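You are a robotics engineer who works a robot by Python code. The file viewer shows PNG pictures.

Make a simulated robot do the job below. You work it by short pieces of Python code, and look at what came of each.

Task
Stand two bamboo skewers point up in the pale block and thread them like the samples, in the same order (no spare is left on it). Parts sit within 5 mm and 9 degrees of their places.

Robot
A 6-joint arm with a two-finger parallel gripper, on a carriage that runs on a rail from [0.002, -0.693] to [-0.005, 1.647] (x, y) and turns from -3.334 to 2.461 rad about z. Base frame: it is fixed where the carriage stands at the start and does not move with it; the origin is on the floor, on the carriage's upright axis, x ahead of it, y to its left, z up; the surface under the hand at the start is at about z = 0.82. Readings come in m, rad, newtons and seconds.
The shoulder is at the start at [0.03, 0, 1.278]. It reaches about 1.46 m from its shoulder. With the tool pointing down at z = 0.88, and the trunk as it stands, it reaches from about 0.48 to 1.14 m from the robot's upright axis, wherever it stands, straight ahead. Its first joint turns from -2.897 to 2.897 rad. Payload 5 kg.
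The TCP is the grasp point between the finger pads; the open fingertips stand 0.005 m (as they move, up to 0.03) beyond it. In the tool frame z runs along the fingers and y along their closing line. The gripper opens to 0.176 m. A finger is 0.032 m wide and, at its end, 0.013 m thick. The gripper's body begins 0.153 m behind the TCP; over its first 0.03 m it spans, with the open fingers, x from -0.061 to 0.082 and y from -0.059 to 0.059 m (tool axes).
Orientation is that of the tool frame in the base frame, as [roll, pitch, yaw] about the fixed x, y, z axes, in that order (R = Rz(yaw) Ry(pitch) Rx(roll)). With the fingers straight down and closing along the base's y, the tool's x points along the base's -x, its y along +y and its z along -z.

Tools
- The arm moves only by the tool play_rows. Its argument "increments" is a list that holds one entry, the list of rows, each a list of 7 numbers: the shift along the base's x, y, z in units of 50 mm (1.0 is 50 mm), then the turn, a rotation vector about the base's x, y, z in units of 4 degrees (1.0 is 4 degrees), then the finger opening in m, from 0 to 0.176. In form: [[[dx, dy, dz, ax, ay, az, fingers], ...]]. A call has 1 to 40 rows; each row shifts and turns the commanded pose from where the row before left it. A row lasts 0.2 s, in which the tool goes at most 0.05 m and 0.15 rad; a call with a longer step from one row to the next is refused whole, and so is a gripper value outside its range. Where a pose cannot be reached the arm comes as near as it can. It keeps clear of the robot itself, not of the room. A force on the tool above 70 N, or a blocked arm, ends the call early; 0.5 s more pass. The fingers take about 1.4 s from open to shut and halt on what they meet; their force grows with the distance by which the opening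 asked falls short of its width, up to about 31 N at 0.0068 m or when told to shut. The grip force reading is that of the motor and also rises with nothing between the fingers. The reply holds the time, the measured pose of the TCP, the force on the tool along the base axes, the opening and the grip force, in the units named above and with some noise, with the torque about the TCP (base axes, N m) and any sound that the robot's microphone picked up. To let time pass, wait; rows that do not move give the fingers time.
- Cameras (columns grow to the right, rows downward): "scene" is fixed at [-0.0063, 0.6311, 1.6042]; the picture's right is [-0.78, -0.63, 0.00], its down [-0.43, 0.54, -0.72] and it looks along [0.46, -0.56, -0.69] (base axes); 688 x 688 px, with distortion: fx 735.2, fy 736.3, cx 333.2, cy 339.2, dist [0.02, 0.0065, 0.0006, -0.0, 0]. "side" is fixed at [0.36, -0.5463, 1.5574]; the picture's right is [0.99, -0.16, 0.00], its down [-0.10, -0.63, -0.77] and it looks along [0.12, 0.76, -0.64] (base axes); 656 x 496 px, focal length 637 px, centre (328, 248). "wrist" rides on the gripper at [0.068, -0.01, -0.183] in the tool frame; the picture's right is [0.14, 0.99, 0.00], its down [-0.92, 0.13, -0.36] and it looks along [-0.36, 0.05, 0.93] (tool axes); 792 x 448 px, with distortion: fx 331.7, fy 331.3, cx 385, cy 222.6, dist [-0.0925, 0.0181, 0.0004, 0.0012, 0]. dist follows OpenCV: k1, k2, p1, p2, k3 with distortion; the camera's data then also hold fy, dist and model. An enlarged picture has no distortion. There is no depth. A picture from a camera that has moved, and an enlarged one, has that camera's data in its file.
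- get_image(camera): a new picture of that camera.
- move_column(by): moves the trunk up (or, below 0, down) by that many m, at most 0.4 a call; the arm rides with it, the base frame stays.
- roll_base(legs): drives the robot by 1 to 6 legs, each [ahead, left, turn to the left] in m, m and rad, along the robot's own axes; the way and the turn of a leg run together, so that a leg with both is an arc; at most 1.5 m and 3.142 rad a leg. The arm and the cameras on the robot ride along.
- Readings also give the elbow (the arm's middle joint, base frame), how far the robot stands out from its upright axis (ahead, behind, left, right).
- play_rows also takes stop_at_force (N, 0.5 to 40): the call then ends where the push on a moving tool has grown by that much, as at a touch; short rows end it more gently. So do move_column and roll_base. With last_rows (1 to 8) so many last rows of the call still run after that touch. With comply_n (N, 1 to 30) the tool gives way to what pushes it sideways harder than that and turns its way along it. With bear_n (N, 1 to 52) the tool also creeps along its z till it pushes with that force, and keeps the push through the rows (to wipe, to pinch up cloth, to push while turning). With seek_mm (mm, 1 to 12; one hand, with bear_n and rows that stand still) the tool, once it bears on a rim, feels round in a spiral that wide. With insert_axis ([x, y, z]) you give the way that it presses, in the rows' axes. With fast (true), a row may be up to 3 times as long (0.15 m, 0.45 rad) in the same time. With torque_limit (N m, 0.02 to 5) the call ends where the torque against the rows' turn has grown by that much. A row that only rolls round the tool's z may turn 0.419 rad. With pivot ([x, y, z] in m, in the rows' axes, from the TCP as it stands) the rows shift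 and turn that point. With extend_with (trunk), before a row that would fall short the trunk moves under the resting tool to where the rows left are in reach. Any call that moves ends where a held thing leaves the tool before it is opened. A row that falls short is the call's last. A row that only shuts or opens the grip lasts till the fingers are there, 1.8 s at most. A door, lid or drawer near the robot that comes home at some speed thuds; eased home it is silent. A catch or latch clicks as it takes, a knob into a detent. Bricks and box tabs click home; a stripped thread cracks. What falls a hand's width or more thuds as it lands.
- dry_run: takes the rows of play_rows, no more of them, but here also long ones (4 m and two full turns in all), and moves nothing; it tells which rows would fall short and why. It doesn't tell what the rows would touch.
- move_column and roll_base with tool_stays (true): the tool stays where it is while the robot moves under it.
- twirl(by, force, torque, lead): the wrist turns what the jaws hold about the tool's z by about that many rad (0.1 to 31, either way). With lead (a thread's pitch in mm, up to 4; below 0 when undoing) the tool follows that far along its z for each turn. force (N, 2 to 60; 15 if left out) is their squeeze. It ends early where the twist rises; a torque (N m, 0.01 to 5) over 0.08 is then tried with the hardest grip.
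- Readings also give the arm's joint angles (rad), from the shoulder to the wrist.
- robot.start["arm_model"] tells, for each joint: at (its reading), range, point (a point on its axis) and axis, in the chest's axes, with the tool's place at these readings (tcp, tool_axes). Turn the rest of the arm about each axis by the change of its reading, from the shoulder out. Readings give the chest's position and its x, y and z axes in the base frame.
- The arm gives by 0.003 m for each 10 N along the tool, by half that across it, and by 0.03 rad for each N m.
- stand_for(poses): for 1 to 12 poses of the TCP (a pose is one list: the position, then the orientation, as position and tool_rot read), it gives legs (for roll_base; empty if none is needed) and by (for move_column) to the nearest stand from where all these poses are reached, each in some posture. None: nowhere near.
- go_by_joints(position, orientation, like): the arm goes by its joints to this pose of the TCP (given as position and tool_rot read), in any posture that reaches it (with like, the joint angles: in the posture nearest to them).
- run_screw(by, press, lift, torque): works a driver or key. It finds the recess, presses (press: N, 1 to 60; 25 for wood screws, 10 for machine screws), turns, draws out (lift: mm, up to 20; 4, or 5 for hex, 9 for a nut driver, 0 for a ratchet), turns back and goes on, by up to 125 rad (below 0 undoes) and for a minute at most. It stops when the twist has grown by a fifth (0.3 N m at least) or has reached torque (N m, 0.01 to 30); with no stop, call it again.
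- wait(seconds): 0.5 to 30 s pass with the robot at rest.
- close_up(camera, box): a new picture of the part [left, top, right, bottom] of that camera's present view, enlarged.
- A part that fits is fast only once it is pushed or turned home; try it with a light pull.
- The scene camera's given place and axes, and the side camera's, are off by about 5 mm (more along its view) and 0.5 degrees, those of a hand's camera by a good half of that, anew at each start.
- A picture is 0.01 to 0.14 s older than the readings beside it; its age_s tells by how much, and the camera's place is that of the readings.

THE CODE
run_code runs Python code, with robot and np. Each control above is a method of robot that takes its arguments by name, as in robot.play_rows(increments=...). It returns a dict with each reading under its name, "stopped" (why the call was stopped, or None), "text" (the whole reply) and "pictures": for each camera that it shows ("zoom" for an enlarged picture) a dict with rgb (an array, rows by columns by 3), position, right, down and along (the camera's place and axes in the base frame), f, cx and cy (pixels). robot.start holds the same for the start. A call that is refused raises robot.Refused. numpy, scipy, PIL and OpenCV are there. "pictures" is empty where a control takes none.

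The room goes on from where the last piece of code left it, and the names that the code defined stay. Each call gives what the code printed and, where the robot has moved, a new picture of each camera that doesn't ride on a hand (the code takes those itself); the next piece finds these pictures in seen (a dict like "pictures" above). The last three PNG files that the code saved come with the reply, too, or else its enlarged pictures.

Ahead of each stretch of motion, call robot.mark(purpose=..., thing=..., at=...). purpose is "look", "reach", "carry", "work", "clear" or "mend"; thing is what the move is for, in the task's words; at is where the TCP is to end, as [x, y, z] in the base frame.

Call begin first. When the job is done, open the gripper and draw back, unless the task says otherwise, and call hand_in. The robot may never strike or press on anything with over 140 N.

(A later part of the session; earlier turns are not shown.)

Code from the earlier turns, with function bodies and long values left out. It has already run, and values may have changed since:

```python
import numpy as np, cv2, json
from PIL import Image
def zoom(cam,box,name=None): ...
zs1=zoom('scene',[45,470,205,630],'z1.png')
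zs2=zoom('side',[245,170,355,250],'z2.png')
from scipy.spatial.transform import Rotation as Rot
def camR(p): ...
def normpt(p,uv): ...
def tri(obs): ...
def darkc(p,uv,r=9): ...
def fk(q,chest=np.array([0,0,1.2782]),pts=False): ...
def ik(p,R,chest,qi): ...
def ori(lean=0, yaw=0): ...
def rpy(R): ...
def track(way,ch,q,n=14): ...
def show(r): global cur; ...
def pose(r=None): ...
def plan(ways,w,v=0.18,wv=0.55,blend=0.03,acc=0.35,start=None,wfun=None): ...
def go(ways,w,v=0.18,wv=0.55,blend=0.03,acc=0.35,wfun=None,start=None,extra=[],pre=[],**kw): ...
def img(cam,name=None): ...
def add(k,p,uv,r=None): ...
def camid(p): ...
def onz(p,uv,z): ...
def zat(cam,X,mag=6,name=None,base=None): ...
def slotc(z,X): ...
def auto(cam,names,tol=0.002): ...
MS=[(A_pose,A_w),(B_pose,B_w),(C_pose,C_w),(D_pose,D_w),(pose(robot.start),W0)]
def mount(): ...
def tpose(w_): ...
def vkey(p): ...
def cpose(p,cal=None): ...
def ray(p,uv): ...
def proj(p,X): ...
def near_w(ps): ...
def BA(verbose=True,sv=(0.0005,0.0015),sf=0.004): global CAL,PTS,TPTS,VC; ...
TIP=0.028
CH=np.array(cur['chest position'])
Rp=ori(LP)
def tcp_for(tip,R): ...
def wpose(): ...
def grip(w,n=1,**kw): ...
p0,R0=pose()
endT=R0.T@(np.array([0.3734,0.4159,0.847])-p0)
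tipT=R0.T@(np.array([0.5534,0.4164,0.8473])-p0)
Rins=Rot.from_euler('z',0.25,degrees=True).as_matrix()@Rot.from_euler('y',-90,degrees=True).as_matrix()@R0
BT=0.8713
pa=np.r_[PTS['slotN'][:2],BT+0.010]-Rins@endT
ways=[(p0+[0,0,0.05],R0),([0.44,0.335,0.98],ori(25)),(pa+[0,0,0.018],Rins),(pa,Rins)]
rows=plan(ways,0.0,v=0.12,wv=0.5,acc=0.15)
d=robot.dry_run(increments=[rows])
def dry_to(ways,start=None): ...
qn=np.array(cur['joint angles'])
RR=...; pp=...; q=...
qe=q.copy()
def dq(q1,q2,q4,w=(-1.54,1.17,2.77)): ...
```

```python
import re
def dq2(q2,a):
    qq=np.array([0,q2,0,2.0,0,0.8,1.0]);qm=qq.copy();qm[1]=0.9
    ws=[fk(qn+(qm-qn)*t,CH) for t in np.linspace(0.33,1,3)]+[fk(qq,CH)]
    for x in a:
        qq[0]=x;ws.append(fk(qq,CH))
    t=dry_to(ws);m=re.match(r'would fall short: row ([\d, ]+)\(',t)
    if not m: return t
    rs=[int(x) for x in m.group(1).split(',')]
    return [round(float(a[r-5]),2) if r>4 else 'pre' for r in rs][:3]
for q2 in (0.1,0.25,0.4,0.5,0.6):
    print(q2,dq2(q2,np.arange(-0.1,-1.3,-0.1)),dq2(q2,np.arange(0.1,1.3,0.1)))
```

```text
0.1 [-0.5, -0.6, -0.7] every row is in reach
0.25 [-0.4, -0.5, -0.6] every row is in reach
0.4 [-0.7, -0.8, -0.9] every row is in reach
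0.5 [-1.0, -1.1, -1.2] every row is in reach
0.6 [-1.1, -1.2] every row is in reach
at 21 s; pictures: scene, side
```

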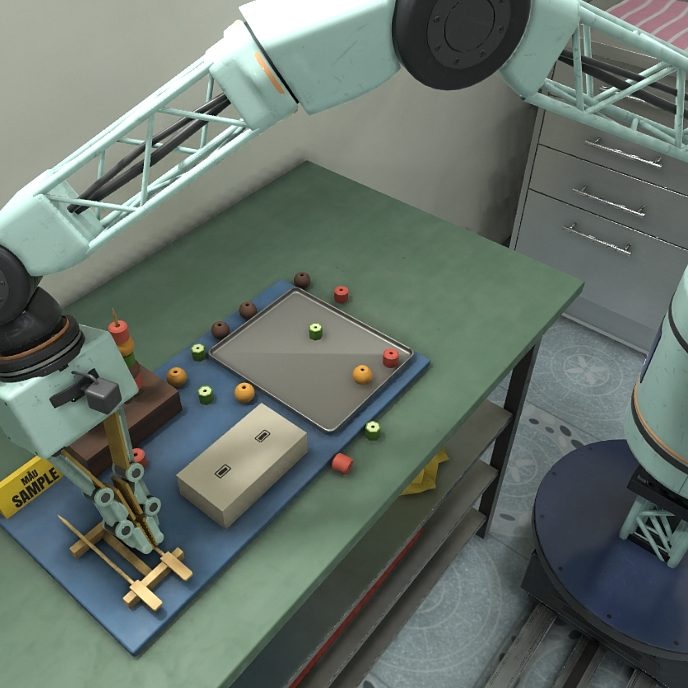

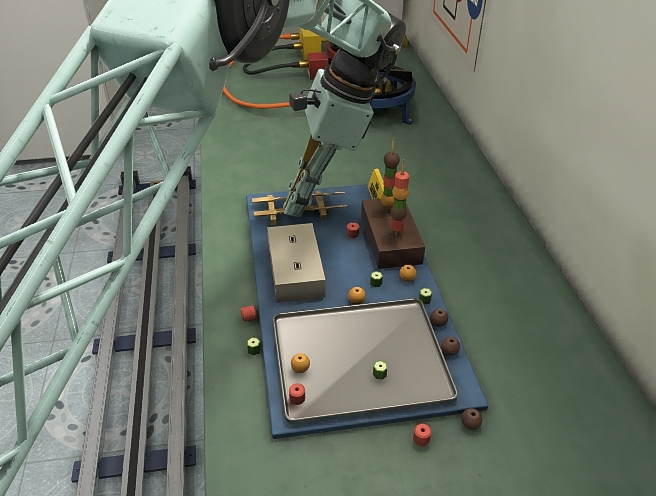

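```python
th=0.9;CH2=CH+[0.03*np.cos(th)-0.03,0.03*np.sin(th),0]
way=[pose()]+ways+[(pa-[0,0,0.04],Rins),(pa+[-0.04,0,-0.02],Rins)]
T_=track(way,CH2,qn)
for qs,e in T_: print(np.round(qs[-1],2),round(e,4))
if max(qs[:,6].max() for qs,e in T_)<2.94:
    robot.mark(purpose='carry',thing='bamboo skewer',at=(pa-[0,0,0.038]).tolist())
    go([(p0+[0,0,0.05],R0)],0.0,v=0.08,acc=0.15)
    r=show(robot.roll_base(legs=[[0,0,th]],tool_stays=True));print(r['text'])
    ways=[([0.44,0.335,0.98],ori(25)),(pa+[0,0,0.018],Rins),(pa,Rins)]
    rows=plan(ways+[(pa-[0,0,0.042],Rins),(pa+[-0.04,0,-0.02],Rins)],0.0,v=0.12,wv=0.5,acc=0.15)
    print(robot.dry_run(increments=[rows])['text'])
    zoom('wrist',[300,90,480,222],'z1.png')
```

```text
[-0.98  0.97  0.    1.09  0.33  1.32  0.85] 0.0
[-1.21  0.64  0.    1.69 -0.62  0.75  1.66] 0.0
[-1.44  0.72  0.    2.11 -1.58  1.16  2.8 ] 0.0
[-1.44  0.74  0.    2.11 -1.59  1.16  2.83] 0.0
[-1.44  0.81  0.    2.11 -1.61  1.16  2.9 ] 0.0
[-1.5   0.77  0.    2.12 -1.54  1.18  2.87] 0.0
t 22.6 p [0.4534, 0.4158, 0.9195] rot [3.138, -0.382, -3.139] F [-0.6, -0.9, 0.2] T [0.06, -0.03, 0.02] w 0.0042 g 26.2 stop None
    ['joint angles: [-0.995, 0.99, 0.0, 1.038, 0.33, 1.337, 0.883]', "joints allow a turn about the tool's z of: [2.094, -3.84]"]
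    err mm [-0.9 -0.6  1.1] deg [ 0.05 -0.23 -0.08] rows 6
t 30.3 p [0.4493, 0.4195, 0.9189] rot [3.138, -0.387, -3.13] F [0.0, -1.1, 0.8] T [0.01, 0.07, 0.01] w 0.0042 g 26.0 stop None
    ['joint angles: [-0.072, 0.97, 0.0, 1.087, 0.328, 1.321, 0.85]']
clock: 30.3
position: [0.4493, 0.4195, 0.9189]
tool_rot: [3.138, -0.387, -3.13]
contact_force: [0.0, -1.1, 0.8]
ft_torque: [0.01, 0.07, 0.01]
gripper_width: 0.0042
grip_force: 26.0
joint angles: [-0.072, 0.97, 0.0, 1.087, 0.328, 1.321, 0.85]
elbow: [0.3301, 0.0569, 1.4074]
trunk travel left (down, up): [-0.045, 0.305]
robot x, y, heading: [0.0045, -0.4389, 0.909]
stands out: [1.903, 0.468, 1.531, 0.407]
chest position: [0.0014, -0.4341, 1.0787]
chest axes: [[0.6142, 0.7892, 0.0], [-0.7892, 0.6142, 0.0001], [0.0001, 0.0, 1.0]]
every row is in reach
at 30 s; pictures: scene, side, z1.png
```

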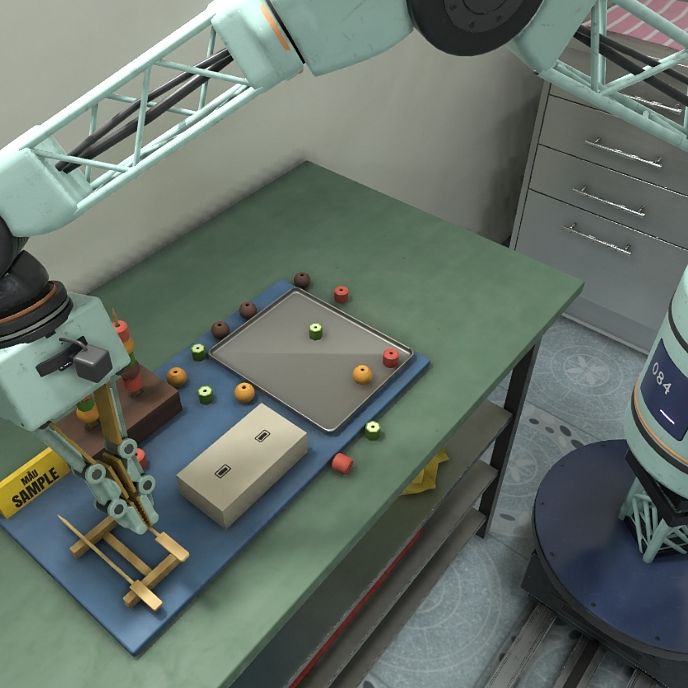

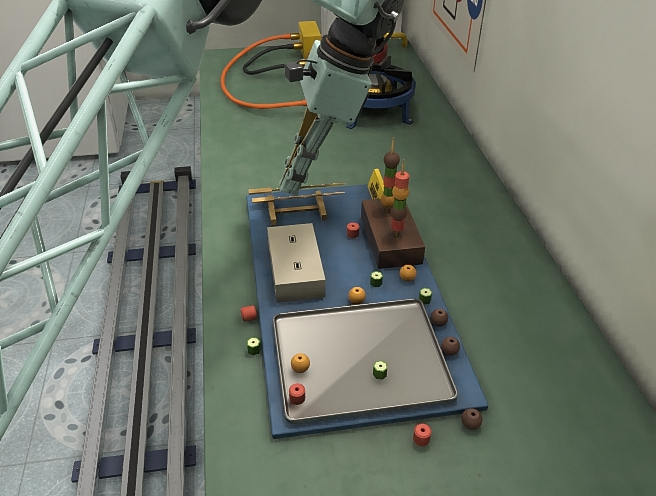

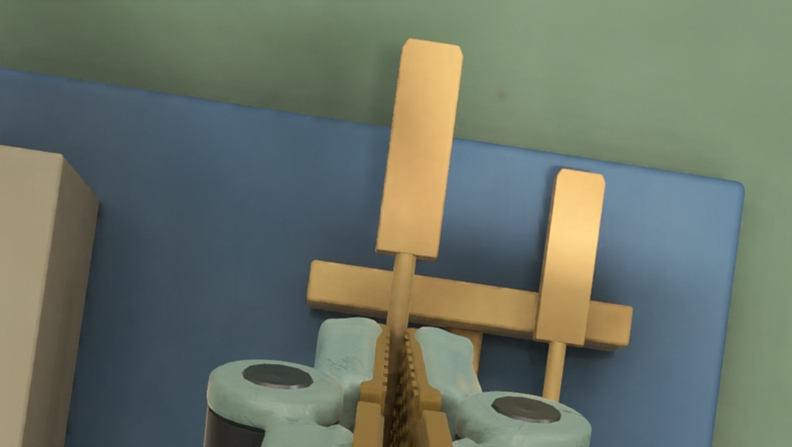

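```python
r=go(ways,0.0,v=0.12,wv=0.5,acc=0.15)
S=np.r_[PTS['slotN'][:2],BT+0.012]
Gw=img('wrist');MS.append((pose(),Gw))
Ga=zat('scene',S,8,'z1.png');Gb=zat('side',S,8,'z2.png');Gc=zat('wrist',S,5,'z3.png')
```

```text
t 34.9 p [0.4119, 0.232, 0.9611] rot [-3.133, 1.187, -3.129] F [0.1, 1.3, -0.4] T [0.01, -0.01, -0.04] w 0.0042 g 25.8 stop None
    ['joint angles: [-0.531, 0.744, 0.0, 2.117, -1.59, 1.166, 2.838]', "joints allow a turn about the tool's z of: [0.175, -5.76]"]
    err mm [-0.9 -1.1 -1.1] deg [-0.03 -0.13 -0.12] rows 21
at 35 s; pictures: scene, side, z1.png, z2.png, z3.png
```

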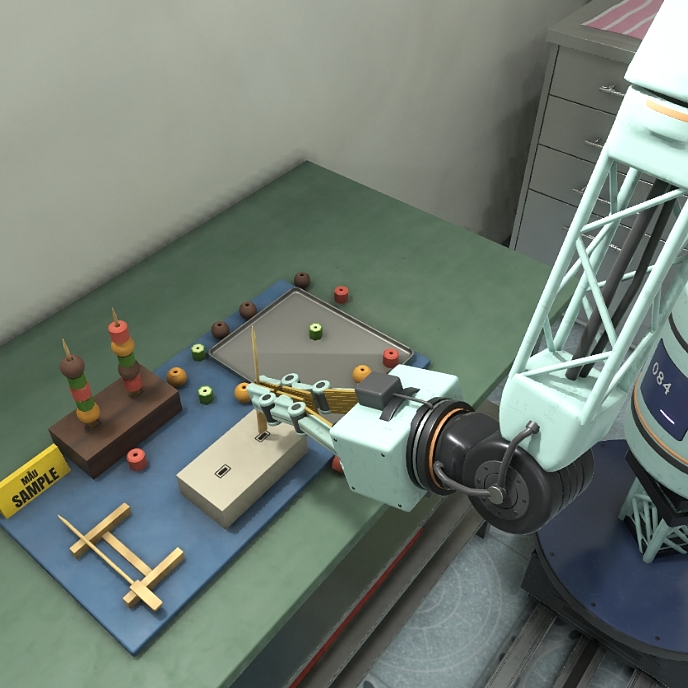

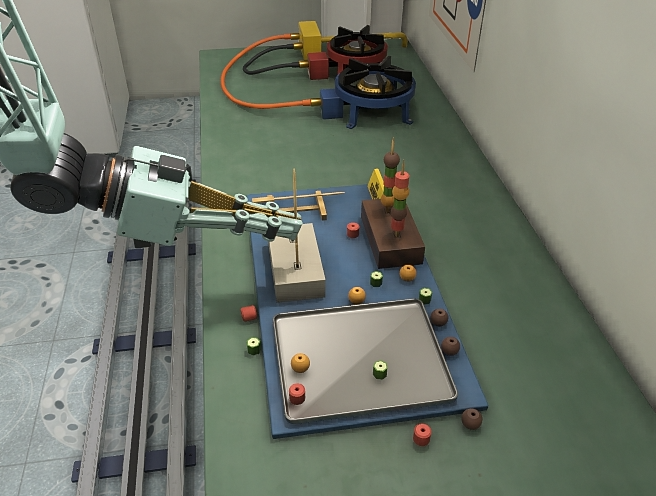

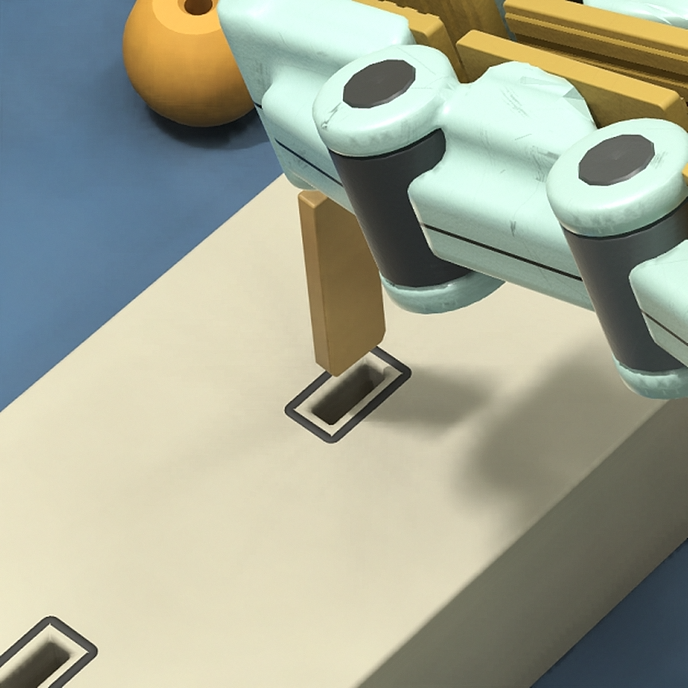

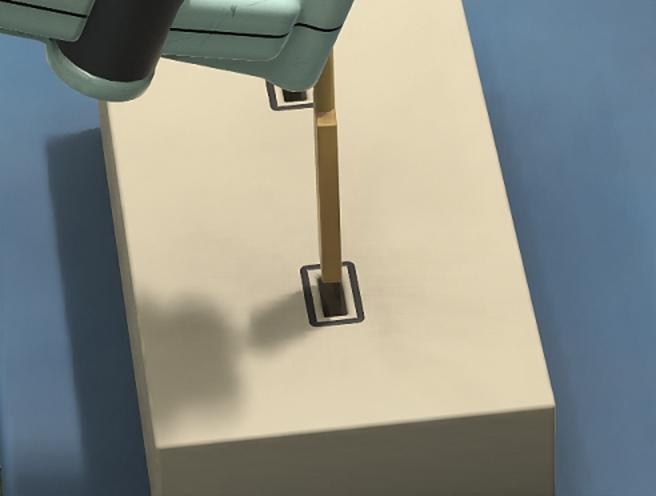

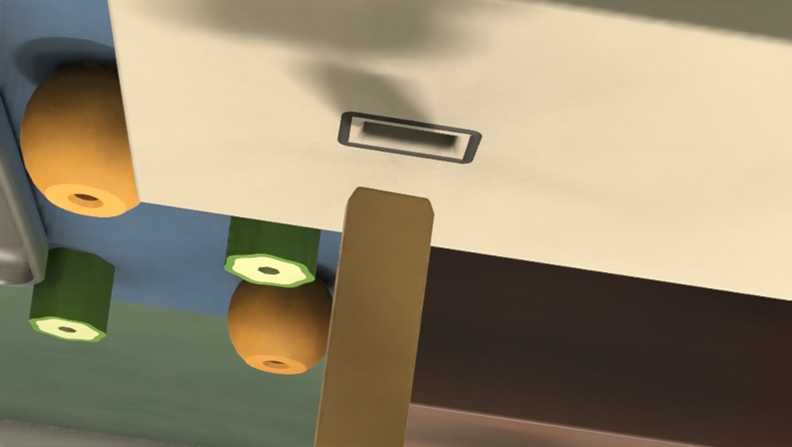

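```python
sw=np.array(slotc(Gc,PTS['slotN']));print(sw,proj(Gc,PTS['slotN']));sw=np.array([409.5,137.3]);dw=proj(Gc,PTS['slotN'])-sw
print(proj(Ga,PTS['slotN']),proj(Gb,PTS['slotN']))
e1=tri([(Ga,(335,377)),(Gc,np.array((429,197))+dw)]);e2=tri([(Ga,(379,343)),(Gc,np.array((358,187))+dw),(Gb,(322.5,282))]);print(e1,e2)
ctr=(e1[0]+e2[0])/2+[0.0022,0,0];print('end',ctr,'pred',pose()[0]+pose()[1]@endT,'slot',PTS['slotN'])
print('side only',onz(Gb,(332,281.5),ctr[2]+0.001),onz(Gb,(327.5,125),ctr[2]+0.042))
tp=pose()[0]+pose()[1]@tipT;print(tp)
Ta=zat('scene',tp,10,'z1.png');Tb=zat('side',tp,10,'z2.png');print(proj(Ta,tp),proj(Tb,tp))
```

```text
[384.4789 242.4255] [404.5221 147.1164]
[348.4254 391.5742] [331.7189 293.4787]
(array([0.4328, 0.2364, 0.88  ]), [np.float64(0.023587733084752725), np.float64(0.023587733084699324)]) (array([0.432 , 0.2268, 0.8803]), [np.float64(0.3684650161594607), np.float64(0.36176182648241445), np.float64(0.18354804577958386)])
end [0.4346 0.2316 0.8801] pred [0.4335 0.2315 0.8802] slot [0.4342 0.2327 0.8717]
side only [0.4336 0.2256 0.8811] [0.4338 0.2254 0.9221]
[0.4328 0.2321 1.0602]
[346.974  343.3086] [329.1528 245.6753]
at 35 s; pictures: z1.png, z2.png
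```

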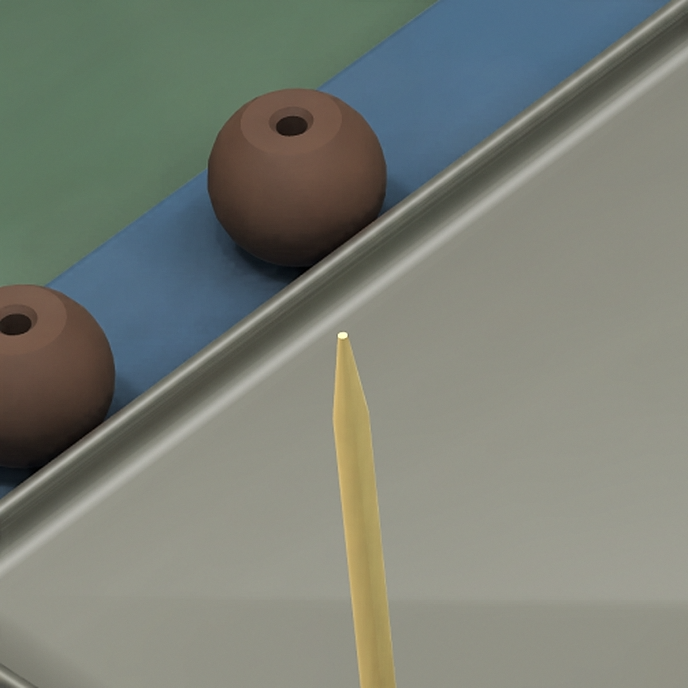

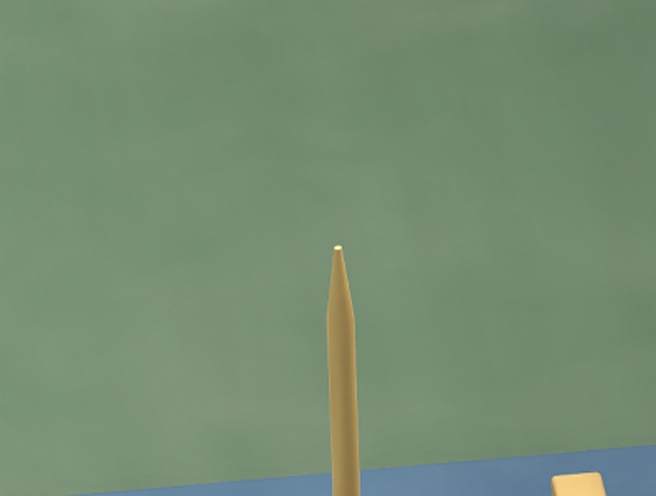

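```python
print(tri([(Ta,(342.5,335.5)),(Tb,(338,247.5))]))
p,R=pose()
robot.mark(purpose='work',thing='bamboo skewer into the pale block',at=(p+[0.0006,0.0011,-0.037]).tolist())
r=go([(p+[0.0006,0.0011,-0.005],R),(p+[0.0006,0.0011,-0.0375],R)],0.0,v=0.018,acc=0.04,blend=0.002,stop_at_force=6)
Ga=zat('scene',S,6,'z1.png');Gb=zat('side',S,6,'z2.png');Gc=zat('wrist',S,4,'z3.png')
```

```text
(array([0.434 , 0.2315, 1.0602]), [np.float64(0.024924106319508848), np.float64(0.024924106319529623)])
t 37.7 p [0.4141, 0.2331, 0.9251] rot [-3.137, 1.186, -3.131] F [0.7, 1.3, 0.6] T [0.04, -0.04, 0.0] w 0.0042 g 26.0 stop None
    ['joint angles: [-0.529, 0.801, 0.0, 2.114, -1.613, 1.166, 2.894]', "joints allow a turn about the tool's z of: [0.0, -5.76]"]
    err mm [1.6 0.  1.5] deg [0.09 0.06 0.1 ] rows 13
at 38 s; pictures: scene, side, z1.png, z2.png, z3.png
```

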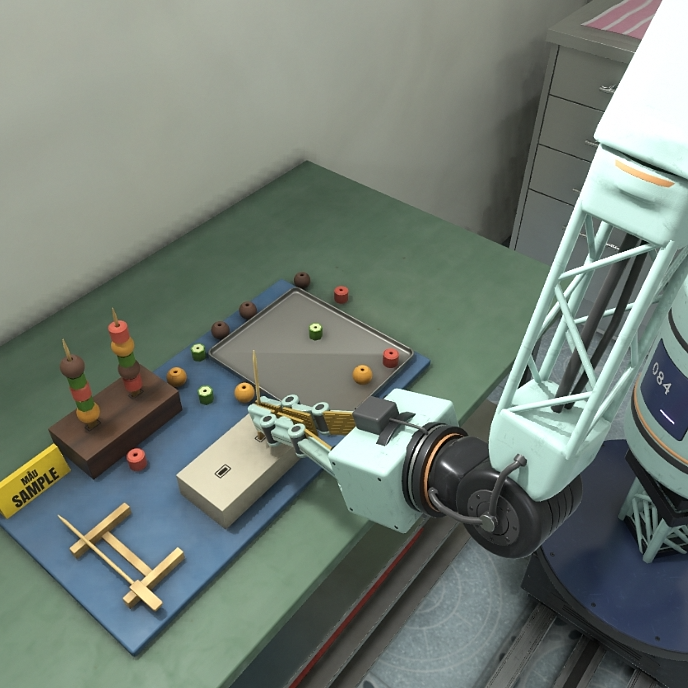

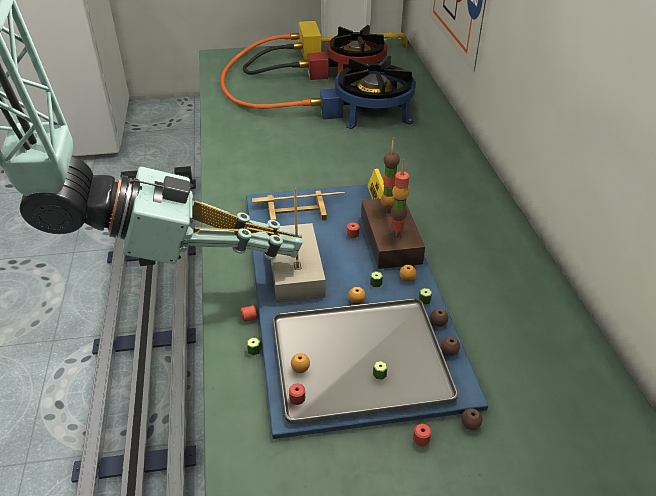

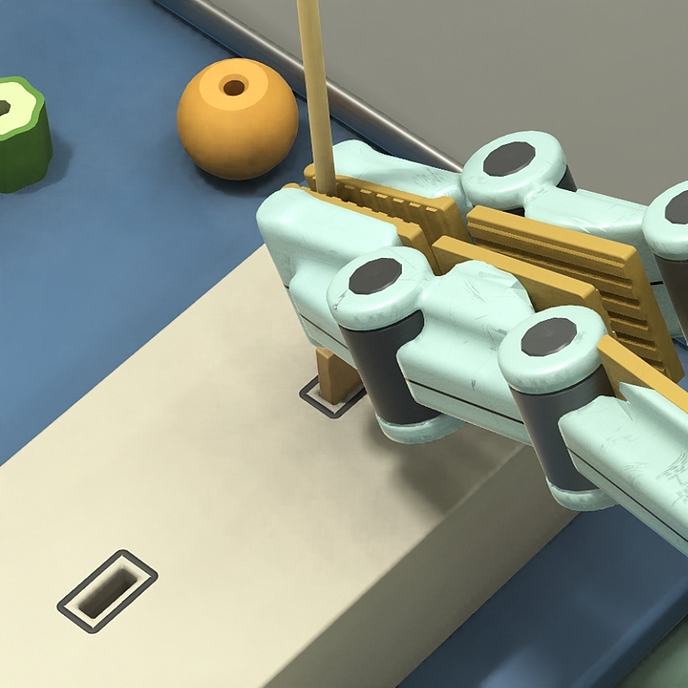

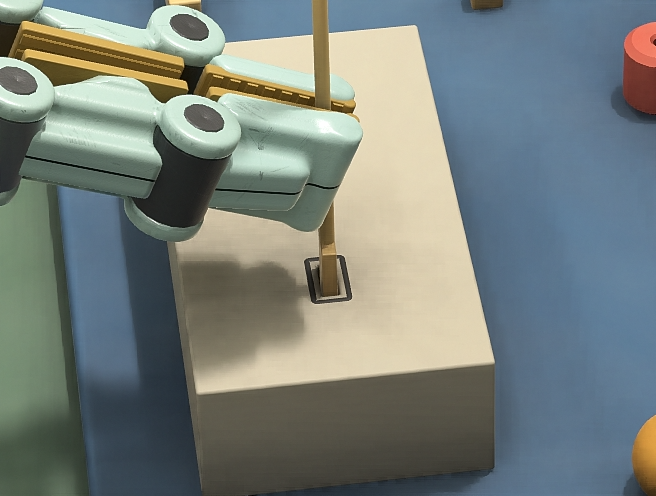

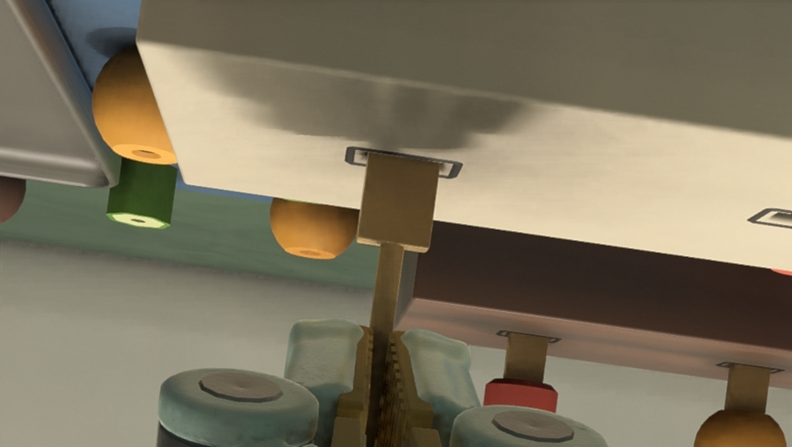

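```python
def montage(ims,name,size=330):
    Image.fromarray(np.hstack([cv2.resize(i,(int(size*i.shape[1]/i.shape[0]),size),interpolation=cv2.INTER_CUBIC) for i in ims])).save(name)
def crop(z,uv,r,mark=None):
    im=cv2.copyMakeBorder(z['rgb'],r,r,r,r,cv2.BORDER_CONSTANT).copy()
    for m in (mark or []): cv2.drawMarker(im,(int(round(m[0]))+r,int(round(m[1]))+r),(255,0,255),cv2.MARKER_CROSS,3)
    u,v=int(round(uv[0])),int(round(uv[1]));return im[v:v+2*r,u:u+2*r]
def tipuv(z,X,rmm=5):
    uv=proj(z,X);o,R=cpose(z);sc=z['f']/((np.array(X)-o)@R[:,2])/1000
    g=z['rgb'].astype(np.float32)[...,:2].mean(2)
    d=cv2.GaussianBlur(g,(0,0),0.35*sc)-cv2.GaussianBlur(g,(0,0),0.7*sc)
    yy,xx=np.mgrid[:g.shape[0],:g.shape[1]]
    d2=np.where((xx-uv[0])**2+(yy-uv[1])**2<(rmm*sc)**2,d,-1e9)
    v,u=np.unravel_index(d2.argmax(),d.shape)
    w=np.clip(d-0.5*d[v,u],0,None)*((xx-u)**2+(yy-v)**2<(0.9*sc)**2)
    return np.array([(w*xx).sum()/w.sum(),(w*yy).sum()/w.sum()])
def findtip(X,name='tip.png'):
    obs=[];ims=[]
    for c in ('scene','side'):
        z=zat(c,X,8);uv=tipuv(z,X);obs.append((z,uv));ims.append(crop(z,proj(z,X),55,[uv]))
    montage(ims,name);P,e=tri(obs);print('tip',P,np.round(e,2));return P
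t1=findtip([0.4345,0.2327,1.024],'z1.png');t2=findtip(PTS['sampN'],'z2.png')
```

```text
tip [0.4347 0.2327 1.0238] [0.1 0.1]
tip [0.6141 0.2885 1.0238] [0.01 0.01]
at 38 s; pictures: z1.png, z2.png
```

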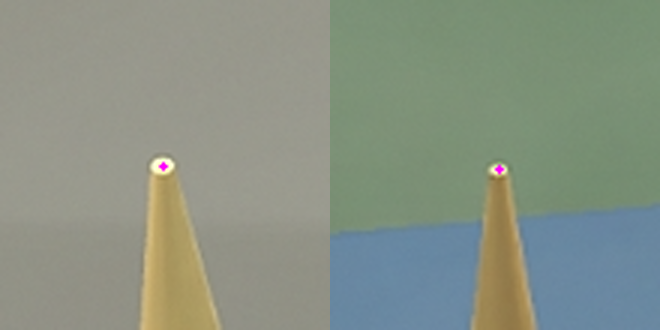

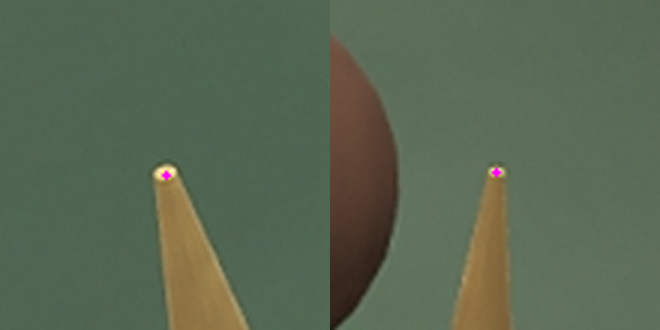

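```python
r=show(robot.play_rows(increments=[[[0,0,-0.015,0,0,0,0]]*2+[[0,0,0,0,0,0,0]]*2],stop_at_force=6))
t1=findtip(t1,'z1.png')
```

```text
t 38.7 p [0.4137, 0.2329, 0.925] rot [-3.14, 1.188, -3.132] F [-0.5, 0.1, 6.4] T [0.0, -0.08, -0.02] w 0.0042 g 26.0 stop None
    ['mean force: [-0.13, 0.23, 6.27]', 'joint angles: [-0.531, 0.803, 0.0, 2.114, -1.616, 1.171, 2.899]', "joints allow a turn about the tool's z of: [0.0, -5.76]"]
tip [0.4338 0.2324 1.0238] [0.11 0.11]
at 39 s; pictures: scene, side, z1.png
```

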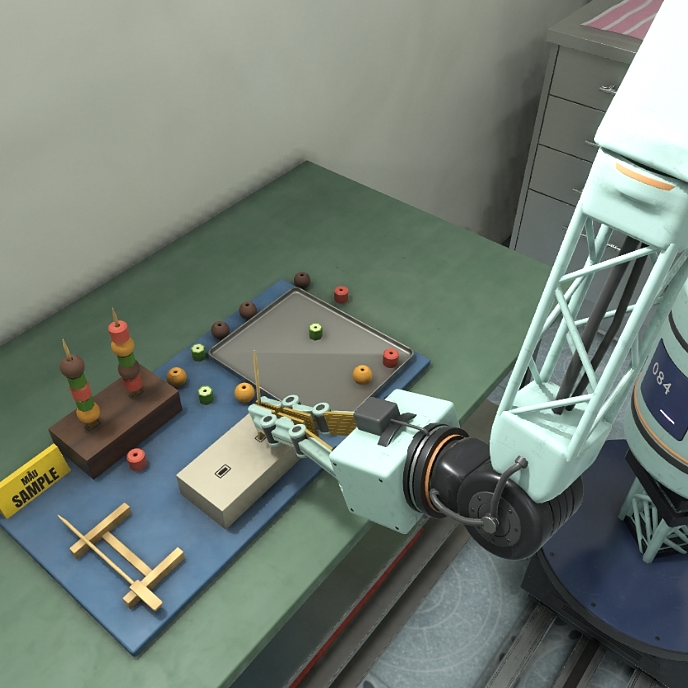

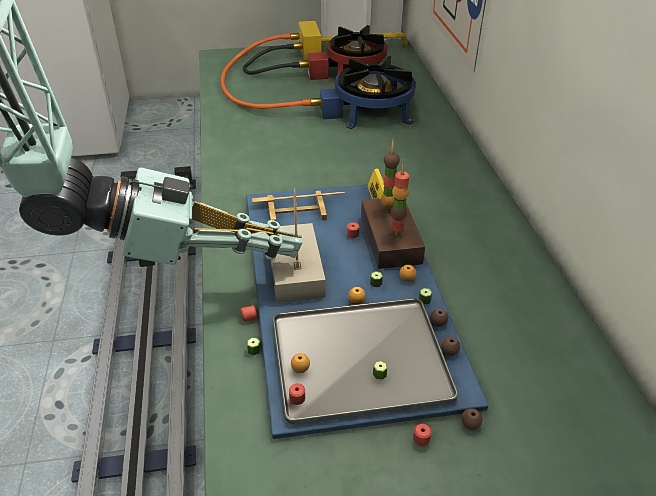

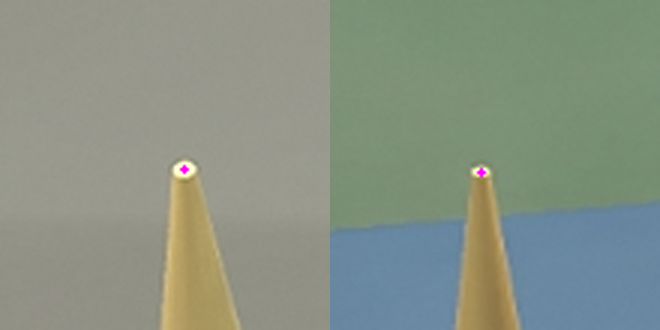

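```python
def hand_boxes(w):
    h=w/2;B=[]
    for s in (1,-1):
        for x,y0,y1,z0,z1_ in ((.016,h,h+.013,.018,.0285),(.016,h,h+.021,-.006,.018),(.018,h,h+.030,-.03,-.005),(.018,h,h+.032,-.08,-.03),(.018,h,max(.056,h+.032),-.153,-.08)):
            B.append(([-x,min(s*y0,s*y1),z0],[x,max(s*y0,s*y1),z1_]))
    B.append(([-.061,-.06,-.26],[.085,.06,-.153]))
    return np.array(B)
def seg(a,b,r,n=20): return [np.r_[np.array(a)*(1-t)+np.array(b)*t,r] for t in np.linspace(0,1,n)]
def rect(x0,x1,y0,y1,z,r=0.0): return seg([x0,y0,z],[x1,y0,z],r,40)+seg([x1,y0,z],[x1,y1,z],r,40)+seg([x1,y1,z],[x0,y1,z],r,40)+seg([x0,y1,z],[x0,y0,z],r,40)
OBS={'sampN':seg([.614,.2885,.89],[.614,.2885,.99],.014)+seg([.614,.2885,.99],[.614,.2885,1.024],.002),
'sampF':seg([.614,.3585,.89],[.614,.3585,.99],.014)+seg([.614,.3585,.99],[.614,.3585,1.024],.002),
'skN':seg([.434,.2327,.87],[.434,.2327,1.024],.002),'block':rect(.394,.474,.1927,.343,.8713),'dark':rect(.574,.654,.2486,.398,.8713),'sign':rect(.60,.62,.41,.51,.885)}
def clearance(rows,start=None,skip=()):
    pp,RR=start or pose();best={}
    for rw in rows:
        for f in range(3):
            pp=pp+np.array(rw[:3])*0.05/3;RR=Rot.from_rotvec(np.radians(np.array(rw[3:6])*4/3)).as_matrix()@RR
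            B=hand_boxes(rw[6])
            for k,v in OBS.items():
                if k in skip: continue
                v=np.array(v);c=(v[:,:3]-pp)@RR
                d=np.linalg.norm(np.maximum(np.maximum(B[:,None,0]-c,c-B[:,None,1]),0),axis=2)-v[:,3]
                best[k]=min(best.get(k,9),d.min())
    return {k:round(float(v*1000),1) for k,v in best.items() if v<0.03}
p,R=pose()
robot.mark(purpose='clear',thing='bamboo skewer',at=[0.383,0.233,0.938])
grip(0.018)
gF=np.array([0.4540,0.4599,0.8690])
w1=[([0.381,0.233,0.938],R)]
ways=w1+[([0.40,0.34,0.96],ori(25)),(gF+[0.004,0,0.045],Rp),(gF,Rp)]
rows=plan(ways,0.018,v=0.13,wv=0.55,acc=0.13,blend=[0.012,0.05,0.025]);cl=clearance(rows);print(len(rows),cl)
t=robot.dry_run(increments=[rows])['text'];print(t)
if t.startswith('every') and min(cl.values())>5:
    robot.mark(purpose='reach',thing='second bamboo skewer',at=gF.tolist())
    go(ways,0.018,v=0.13,wv=0.55,acc=0.13,blend=[0.012,0.05,0.025])
    tN=findtip(t1)
    zoom('wrist',[300,120,480,222],'z1.png');a=zat('scene',[0.443,0.46,0.85],6,'z2.png');b=zat('side',[0.443,0.46,0.85],6,'z3.png')
```

```text
t 39.7 p [0.4137, 0.2328, 0.925] rot [-3.141, 1.188, -3.132] F [0.2, -0.6, 0.3] T [0.05, 0.02, 0.0] w 0.018 g 0.1 stop None
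    ['mean force: [0.19, 0.09, 0.3]', 'joint angles: [-0.531, 0.803, 0.0, 2.115, -1.614, 1.169, 2.899]', "joints allow a turn about the tool's z of: [0.0, -5.76]"]
23 {'skN': 6.6}
every row is in reach
t 45.0 p [0.452, 0.4614, 0.8673] rot [-3.136, -0.386, 3.141] F [-1.2, 1.1, 0.6] T [-0.04, 0.01, -0.01] w 0.018 g 0.0 stop None
    ['joint angles: [-0.093, 1.082, 0.0, 0.946, 0.328, 1.346, 0.89]', "joints allow a turn about the tool's z of: [2.094, -3.84]"]
    err mm [-2.   1.5 -1.7] deg [-0.3   0.12  0.09] rows 23
tip [0.4343 0.2327 1.0238] [0.14 0.14]
at 45 s; pictures: scene, side, z1.png, z2.png, z3.png
```

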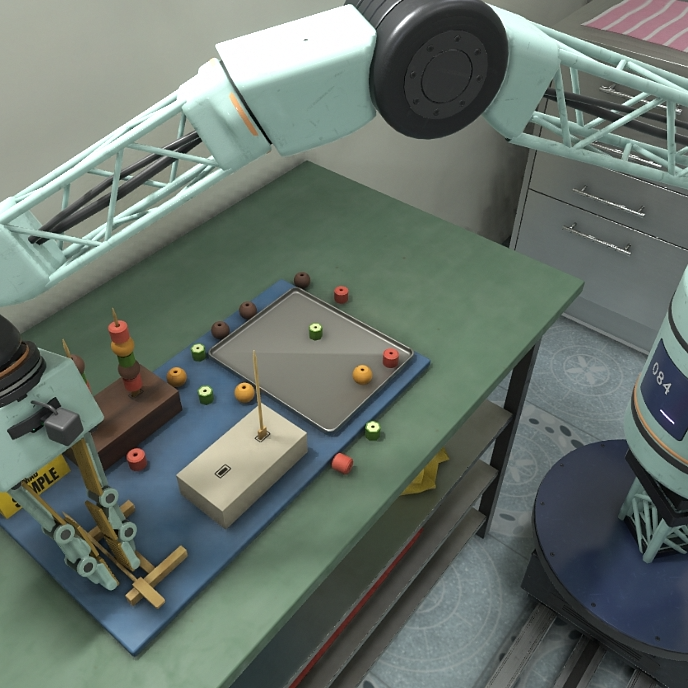

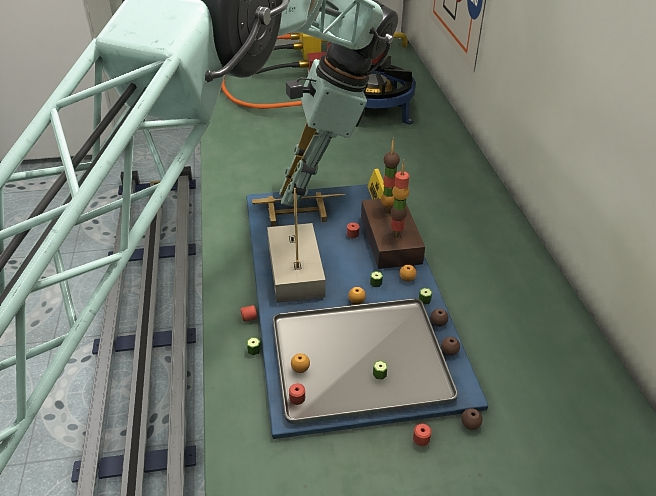

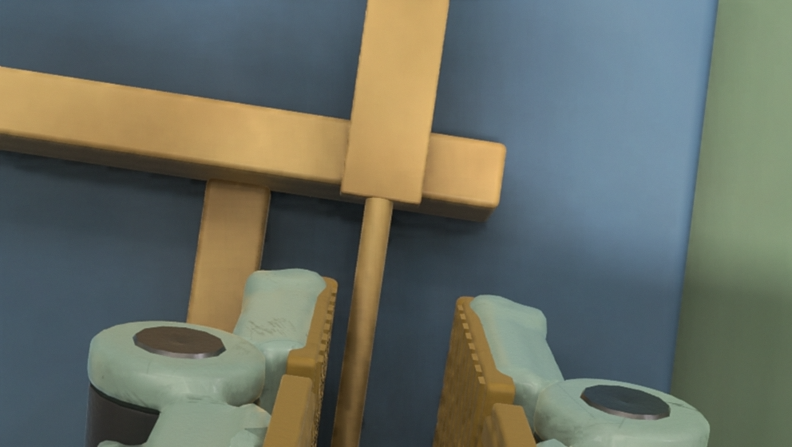

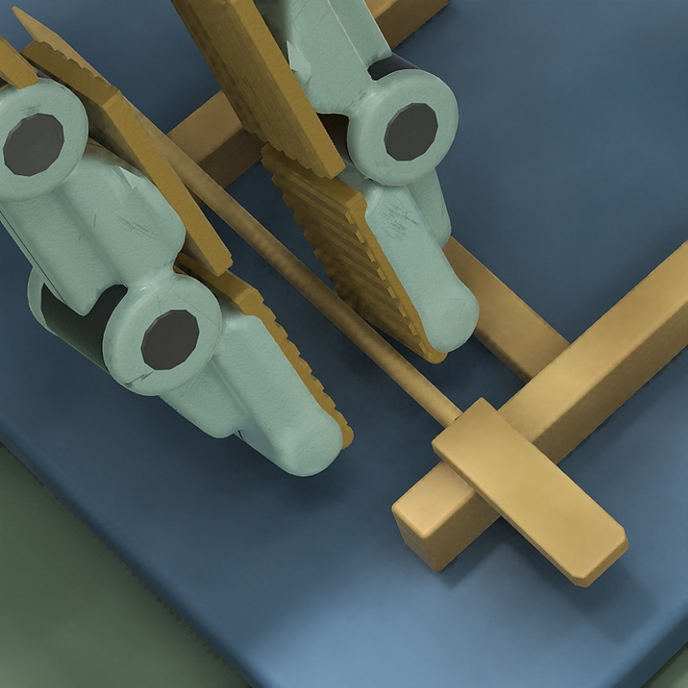

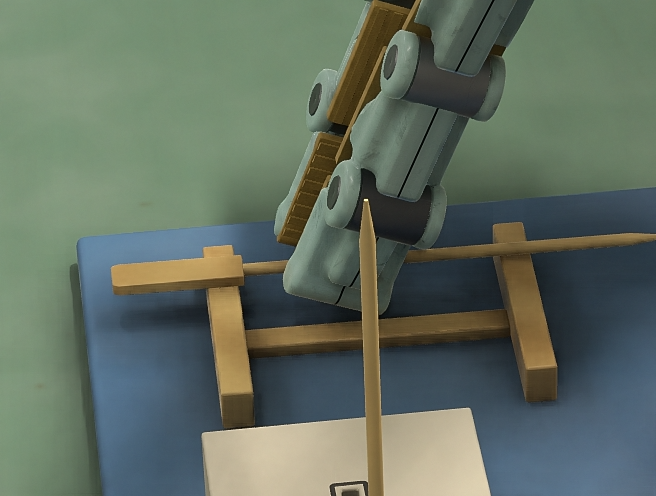

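```python
c1=tri([(a,(170,339.5)),(b,(316,99.5))]);c2=tri([(a,(411,132)),(b,(334,192))]);print(c1,c2)
mid=(c1[0]+c2[0])/2;tcp=mid-Rp@(TPTS['capD18']*[1,0,1]);print('tcp by fixed cams',tcp,'tip',tcp+Rp[:,2]*TIP,'wrist',wpose()[0],'read',pose()[0])
print(tri([(a,(481,397)),(b,(243,275))]),PTS['hF_sh_n'],proj(a,PTS['hF_sh_n']),proj(a,PTS['hF_sh_f']),proj(a,PTS['tipF']),proj(b,PTS['barH_nb']))
print(onz(a,(12,8),0.8476))
```

```text
(array([0.4436, 0.4878, 0.8895]), [np.float64(0.04724273136750092), np.float64(0.04724273136738054)]) (array([0.4436, 0.4338, 0.8899]), [np.float64(0.004933261372656662), np.float64(0.0049332613726936194)])
tcp by fixed cams [0.4532 0.4608 0.8672] tip [0.4427 0.4608 0.8412] wrist [0.4528 0.4602 0.8687] read [0.452  0.4614 0.8673]
(array([0.4148, 0.4504, 0.8498]), [np.float64(0.07955867100082002), np.float64(0.07955867100084554)]) [0.415  0.454  0.8492] [465.9639 412.1189] [415.9007 457.0872] [-10.4361  26.9675] [225.0678 420.4565]
[0.5536 0.4549 0.8476]
at 45 s; pictures: none, as the robot has not moved
```

```python
n1=zoom('scene',[45,470,205,630]);n2=zoom('side',[245,170,355,250])
Image.fromarray((n1['rgb']*0.6+zs1['rgb']*0.4).astype(np.uint8)).save('z1.png');Image.fromarray((n2['rgb']*0.6+zs2['rgb']*0.4).astype(np.uint8)).save('z2.png')
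zw=zoom('wrist',[240,90,560,271],'z3.png')
```

```text
at 45 s; pictures: z1.png, z2.png, z3.png
```

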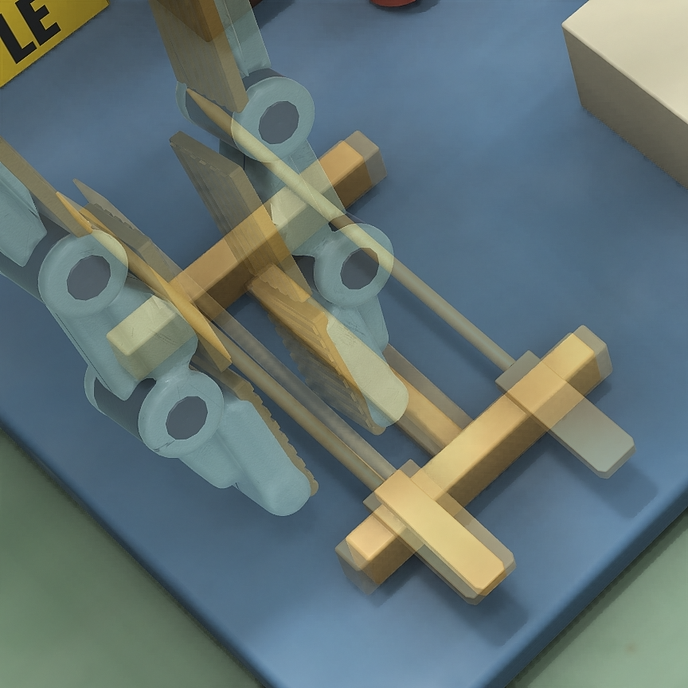

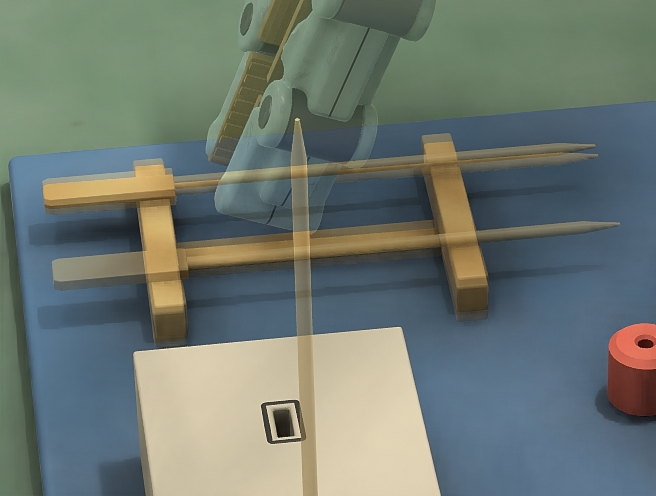

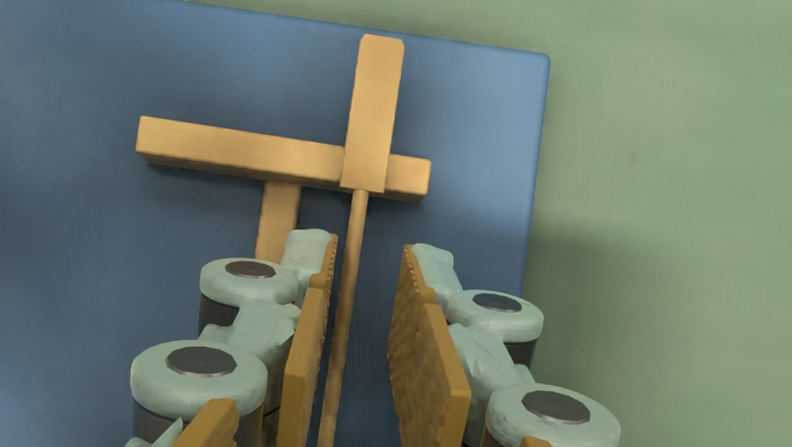

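```python
p,R=pose()
robot.mark(purpose='reach',thing='second bamboo skewer',at=(p+[0,-0.0045,0.0025]).tolist())
r=show(robot.play_rows(increments=[[[0,0,0.04,0,0,0,0.018],[0,-0.04,0.012,0.04,0,-0.07,0.018],[0,-0.05,0,0.03,0,-0.07,0.018]]]))
zoom('wrist',[300,120,480,222],'z1.png');a=zat('scene',[0.443,0.46,0.85],6,'z2.png');b=zat('side',[0.443,0.46,0.85],6,'z3.png')
```

```text
t 46.0 p [0.4531, 0.4571, 0.8687] rot [-3.14, -0.389, 3.132] F [0.4, -0.4, -0.2] T [-0.06, 0.03, 0.03] w 0.018 g 0.1 stop None
    ['joint angles: [-0.087, 1.072, 0.0, 0.965, 0.333, 1.333, 0.888]', "joints allow a turn about the tool's z of: [2.094, -3.84]"]
at 46 s; pictures: scene, side, z1.png, z2.png, z3.png
```

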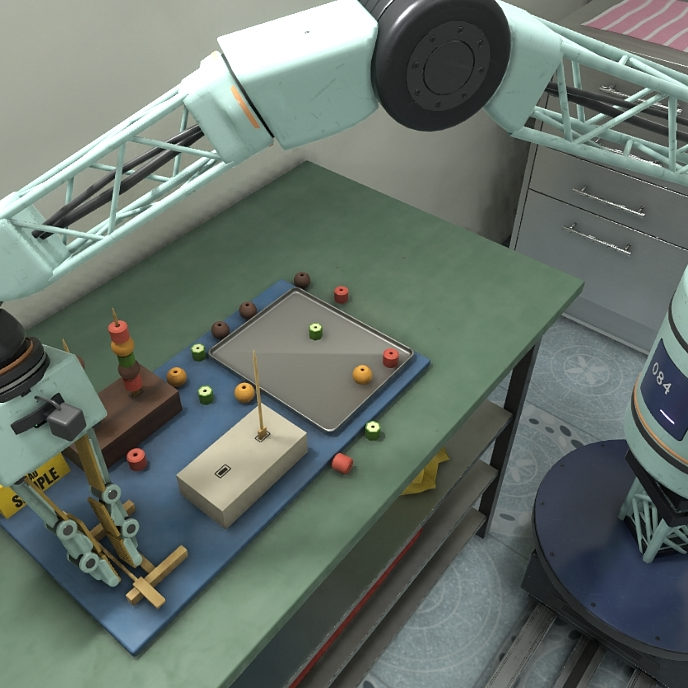

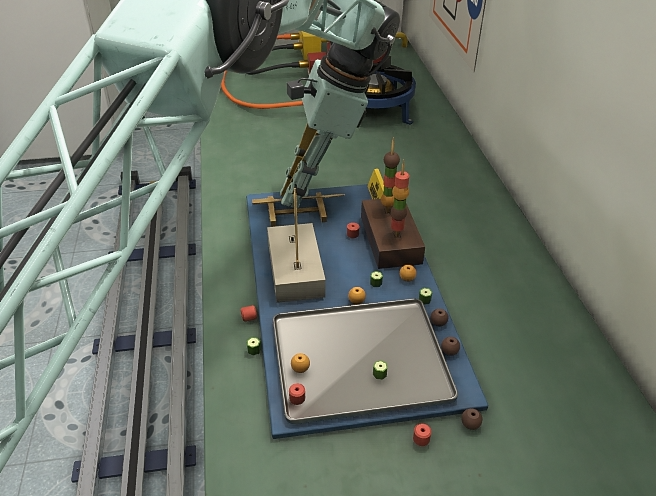

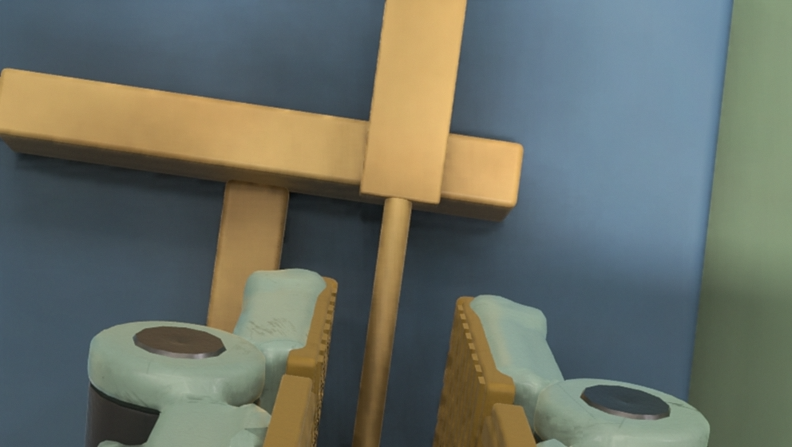

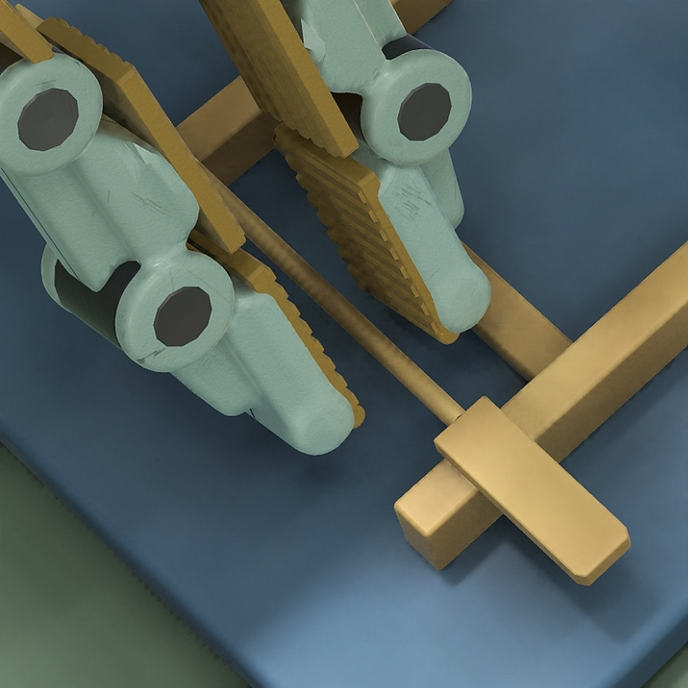

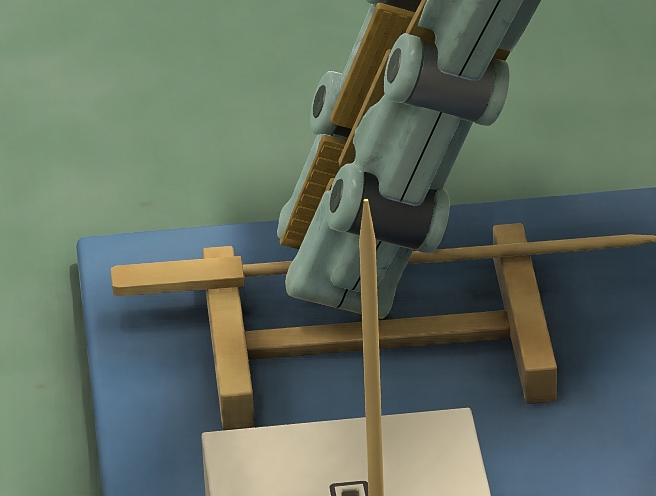

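```python
grip(0.0)
p0,R0=pose()
endT2=R0.T@(np.array([0.3732,0.4566,0.847])-p0);endT2[1]=endT[1]
tipT2=R0.T@(np.array([0.5536,0.4549,0.8473])-p0);tipT2[1]=tipT[1]
print(endT,endT2)
pa=np.r_[PTS['slotF'][:2],BT+0.010]-Rins@endT2+[0.0004,0.0008,0.001]
ways=[(p0+[0,0,0.05],R0),([0.44,0.385,0.98],ori(25)),(pa+[0,0,0.018],Rins),(pa,Rins)]
rows=plan(ways,0.0,v=0.12,wv=0.5,acc=0.13);cl=clearance(rows);t=robot.dry_run(increments=[rows])['text'];print(cl,t)
if t.startswith('every') and min(list(cl.values())+[99])>8 and 0.003<cur['gripper_width']<0.006:
    robot.mark(purpose='carry',thing='second bamboo skewer',at=(pa-[0,0,0.038]).tolist())
    go(ways,0.0,v=0.12,wv=0.5,acc=0.13)
    S=np.r_[PTS['slotF'][:2],BT+0.012]
    tp=findtip(pose()[0]+pose()[1]@tipT2)
    Ga=zat('scene',S,8,'z1.png');Gb=zat('side',S,8,'z2.png');Gc=zat('wrist',S,5,'z3.png')
```

```text
t 46.7 p [0.4529, 0.4569, 0.8687] rot [-3.14, -0.388, 3.133] F [-0.4, -0.3, -0.5] T [-0.02, 0.01, -0.01] w 0.0042 g 26.1 stop None
    ['mean force: [-0.03, -0.21, 0.06]', 'joint angles: [-0.087, 1.072, 0.0, 0.967, 0.333, 1.333, 0.888]', "joints allow a turn about the tool's z of: [2.094, -3.84]"]
[ 0.0669 -0.0003  0.0503] [ 0.0656 -0.0003  0.0502]
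{} every row is in reach
t 51.8 p [0.4134, 0.3026, 0.9621] rot [-3.131, 1.188, -3.122] F [0.4, 0.5, 0.5] T [0.02, -0.03, -0.01] w 0.0042 g 25.6 stop None
    ['joint angles: [-0.543, 0.791, 0.0, 1.957, -1.531, 1.171, 2.709]', "joints allow a turn about the tool's z of: [0.175, -5.585]"]
    err mm [ 1.  -1.4  0.1] deg [-0.08 -0.19  0.17] rows 24
tip [0.4333 0.3024 1.0621] [0.09 0.09]
at 52 s; pictures: scene, side, z1.png, z2.png, z3.png
```

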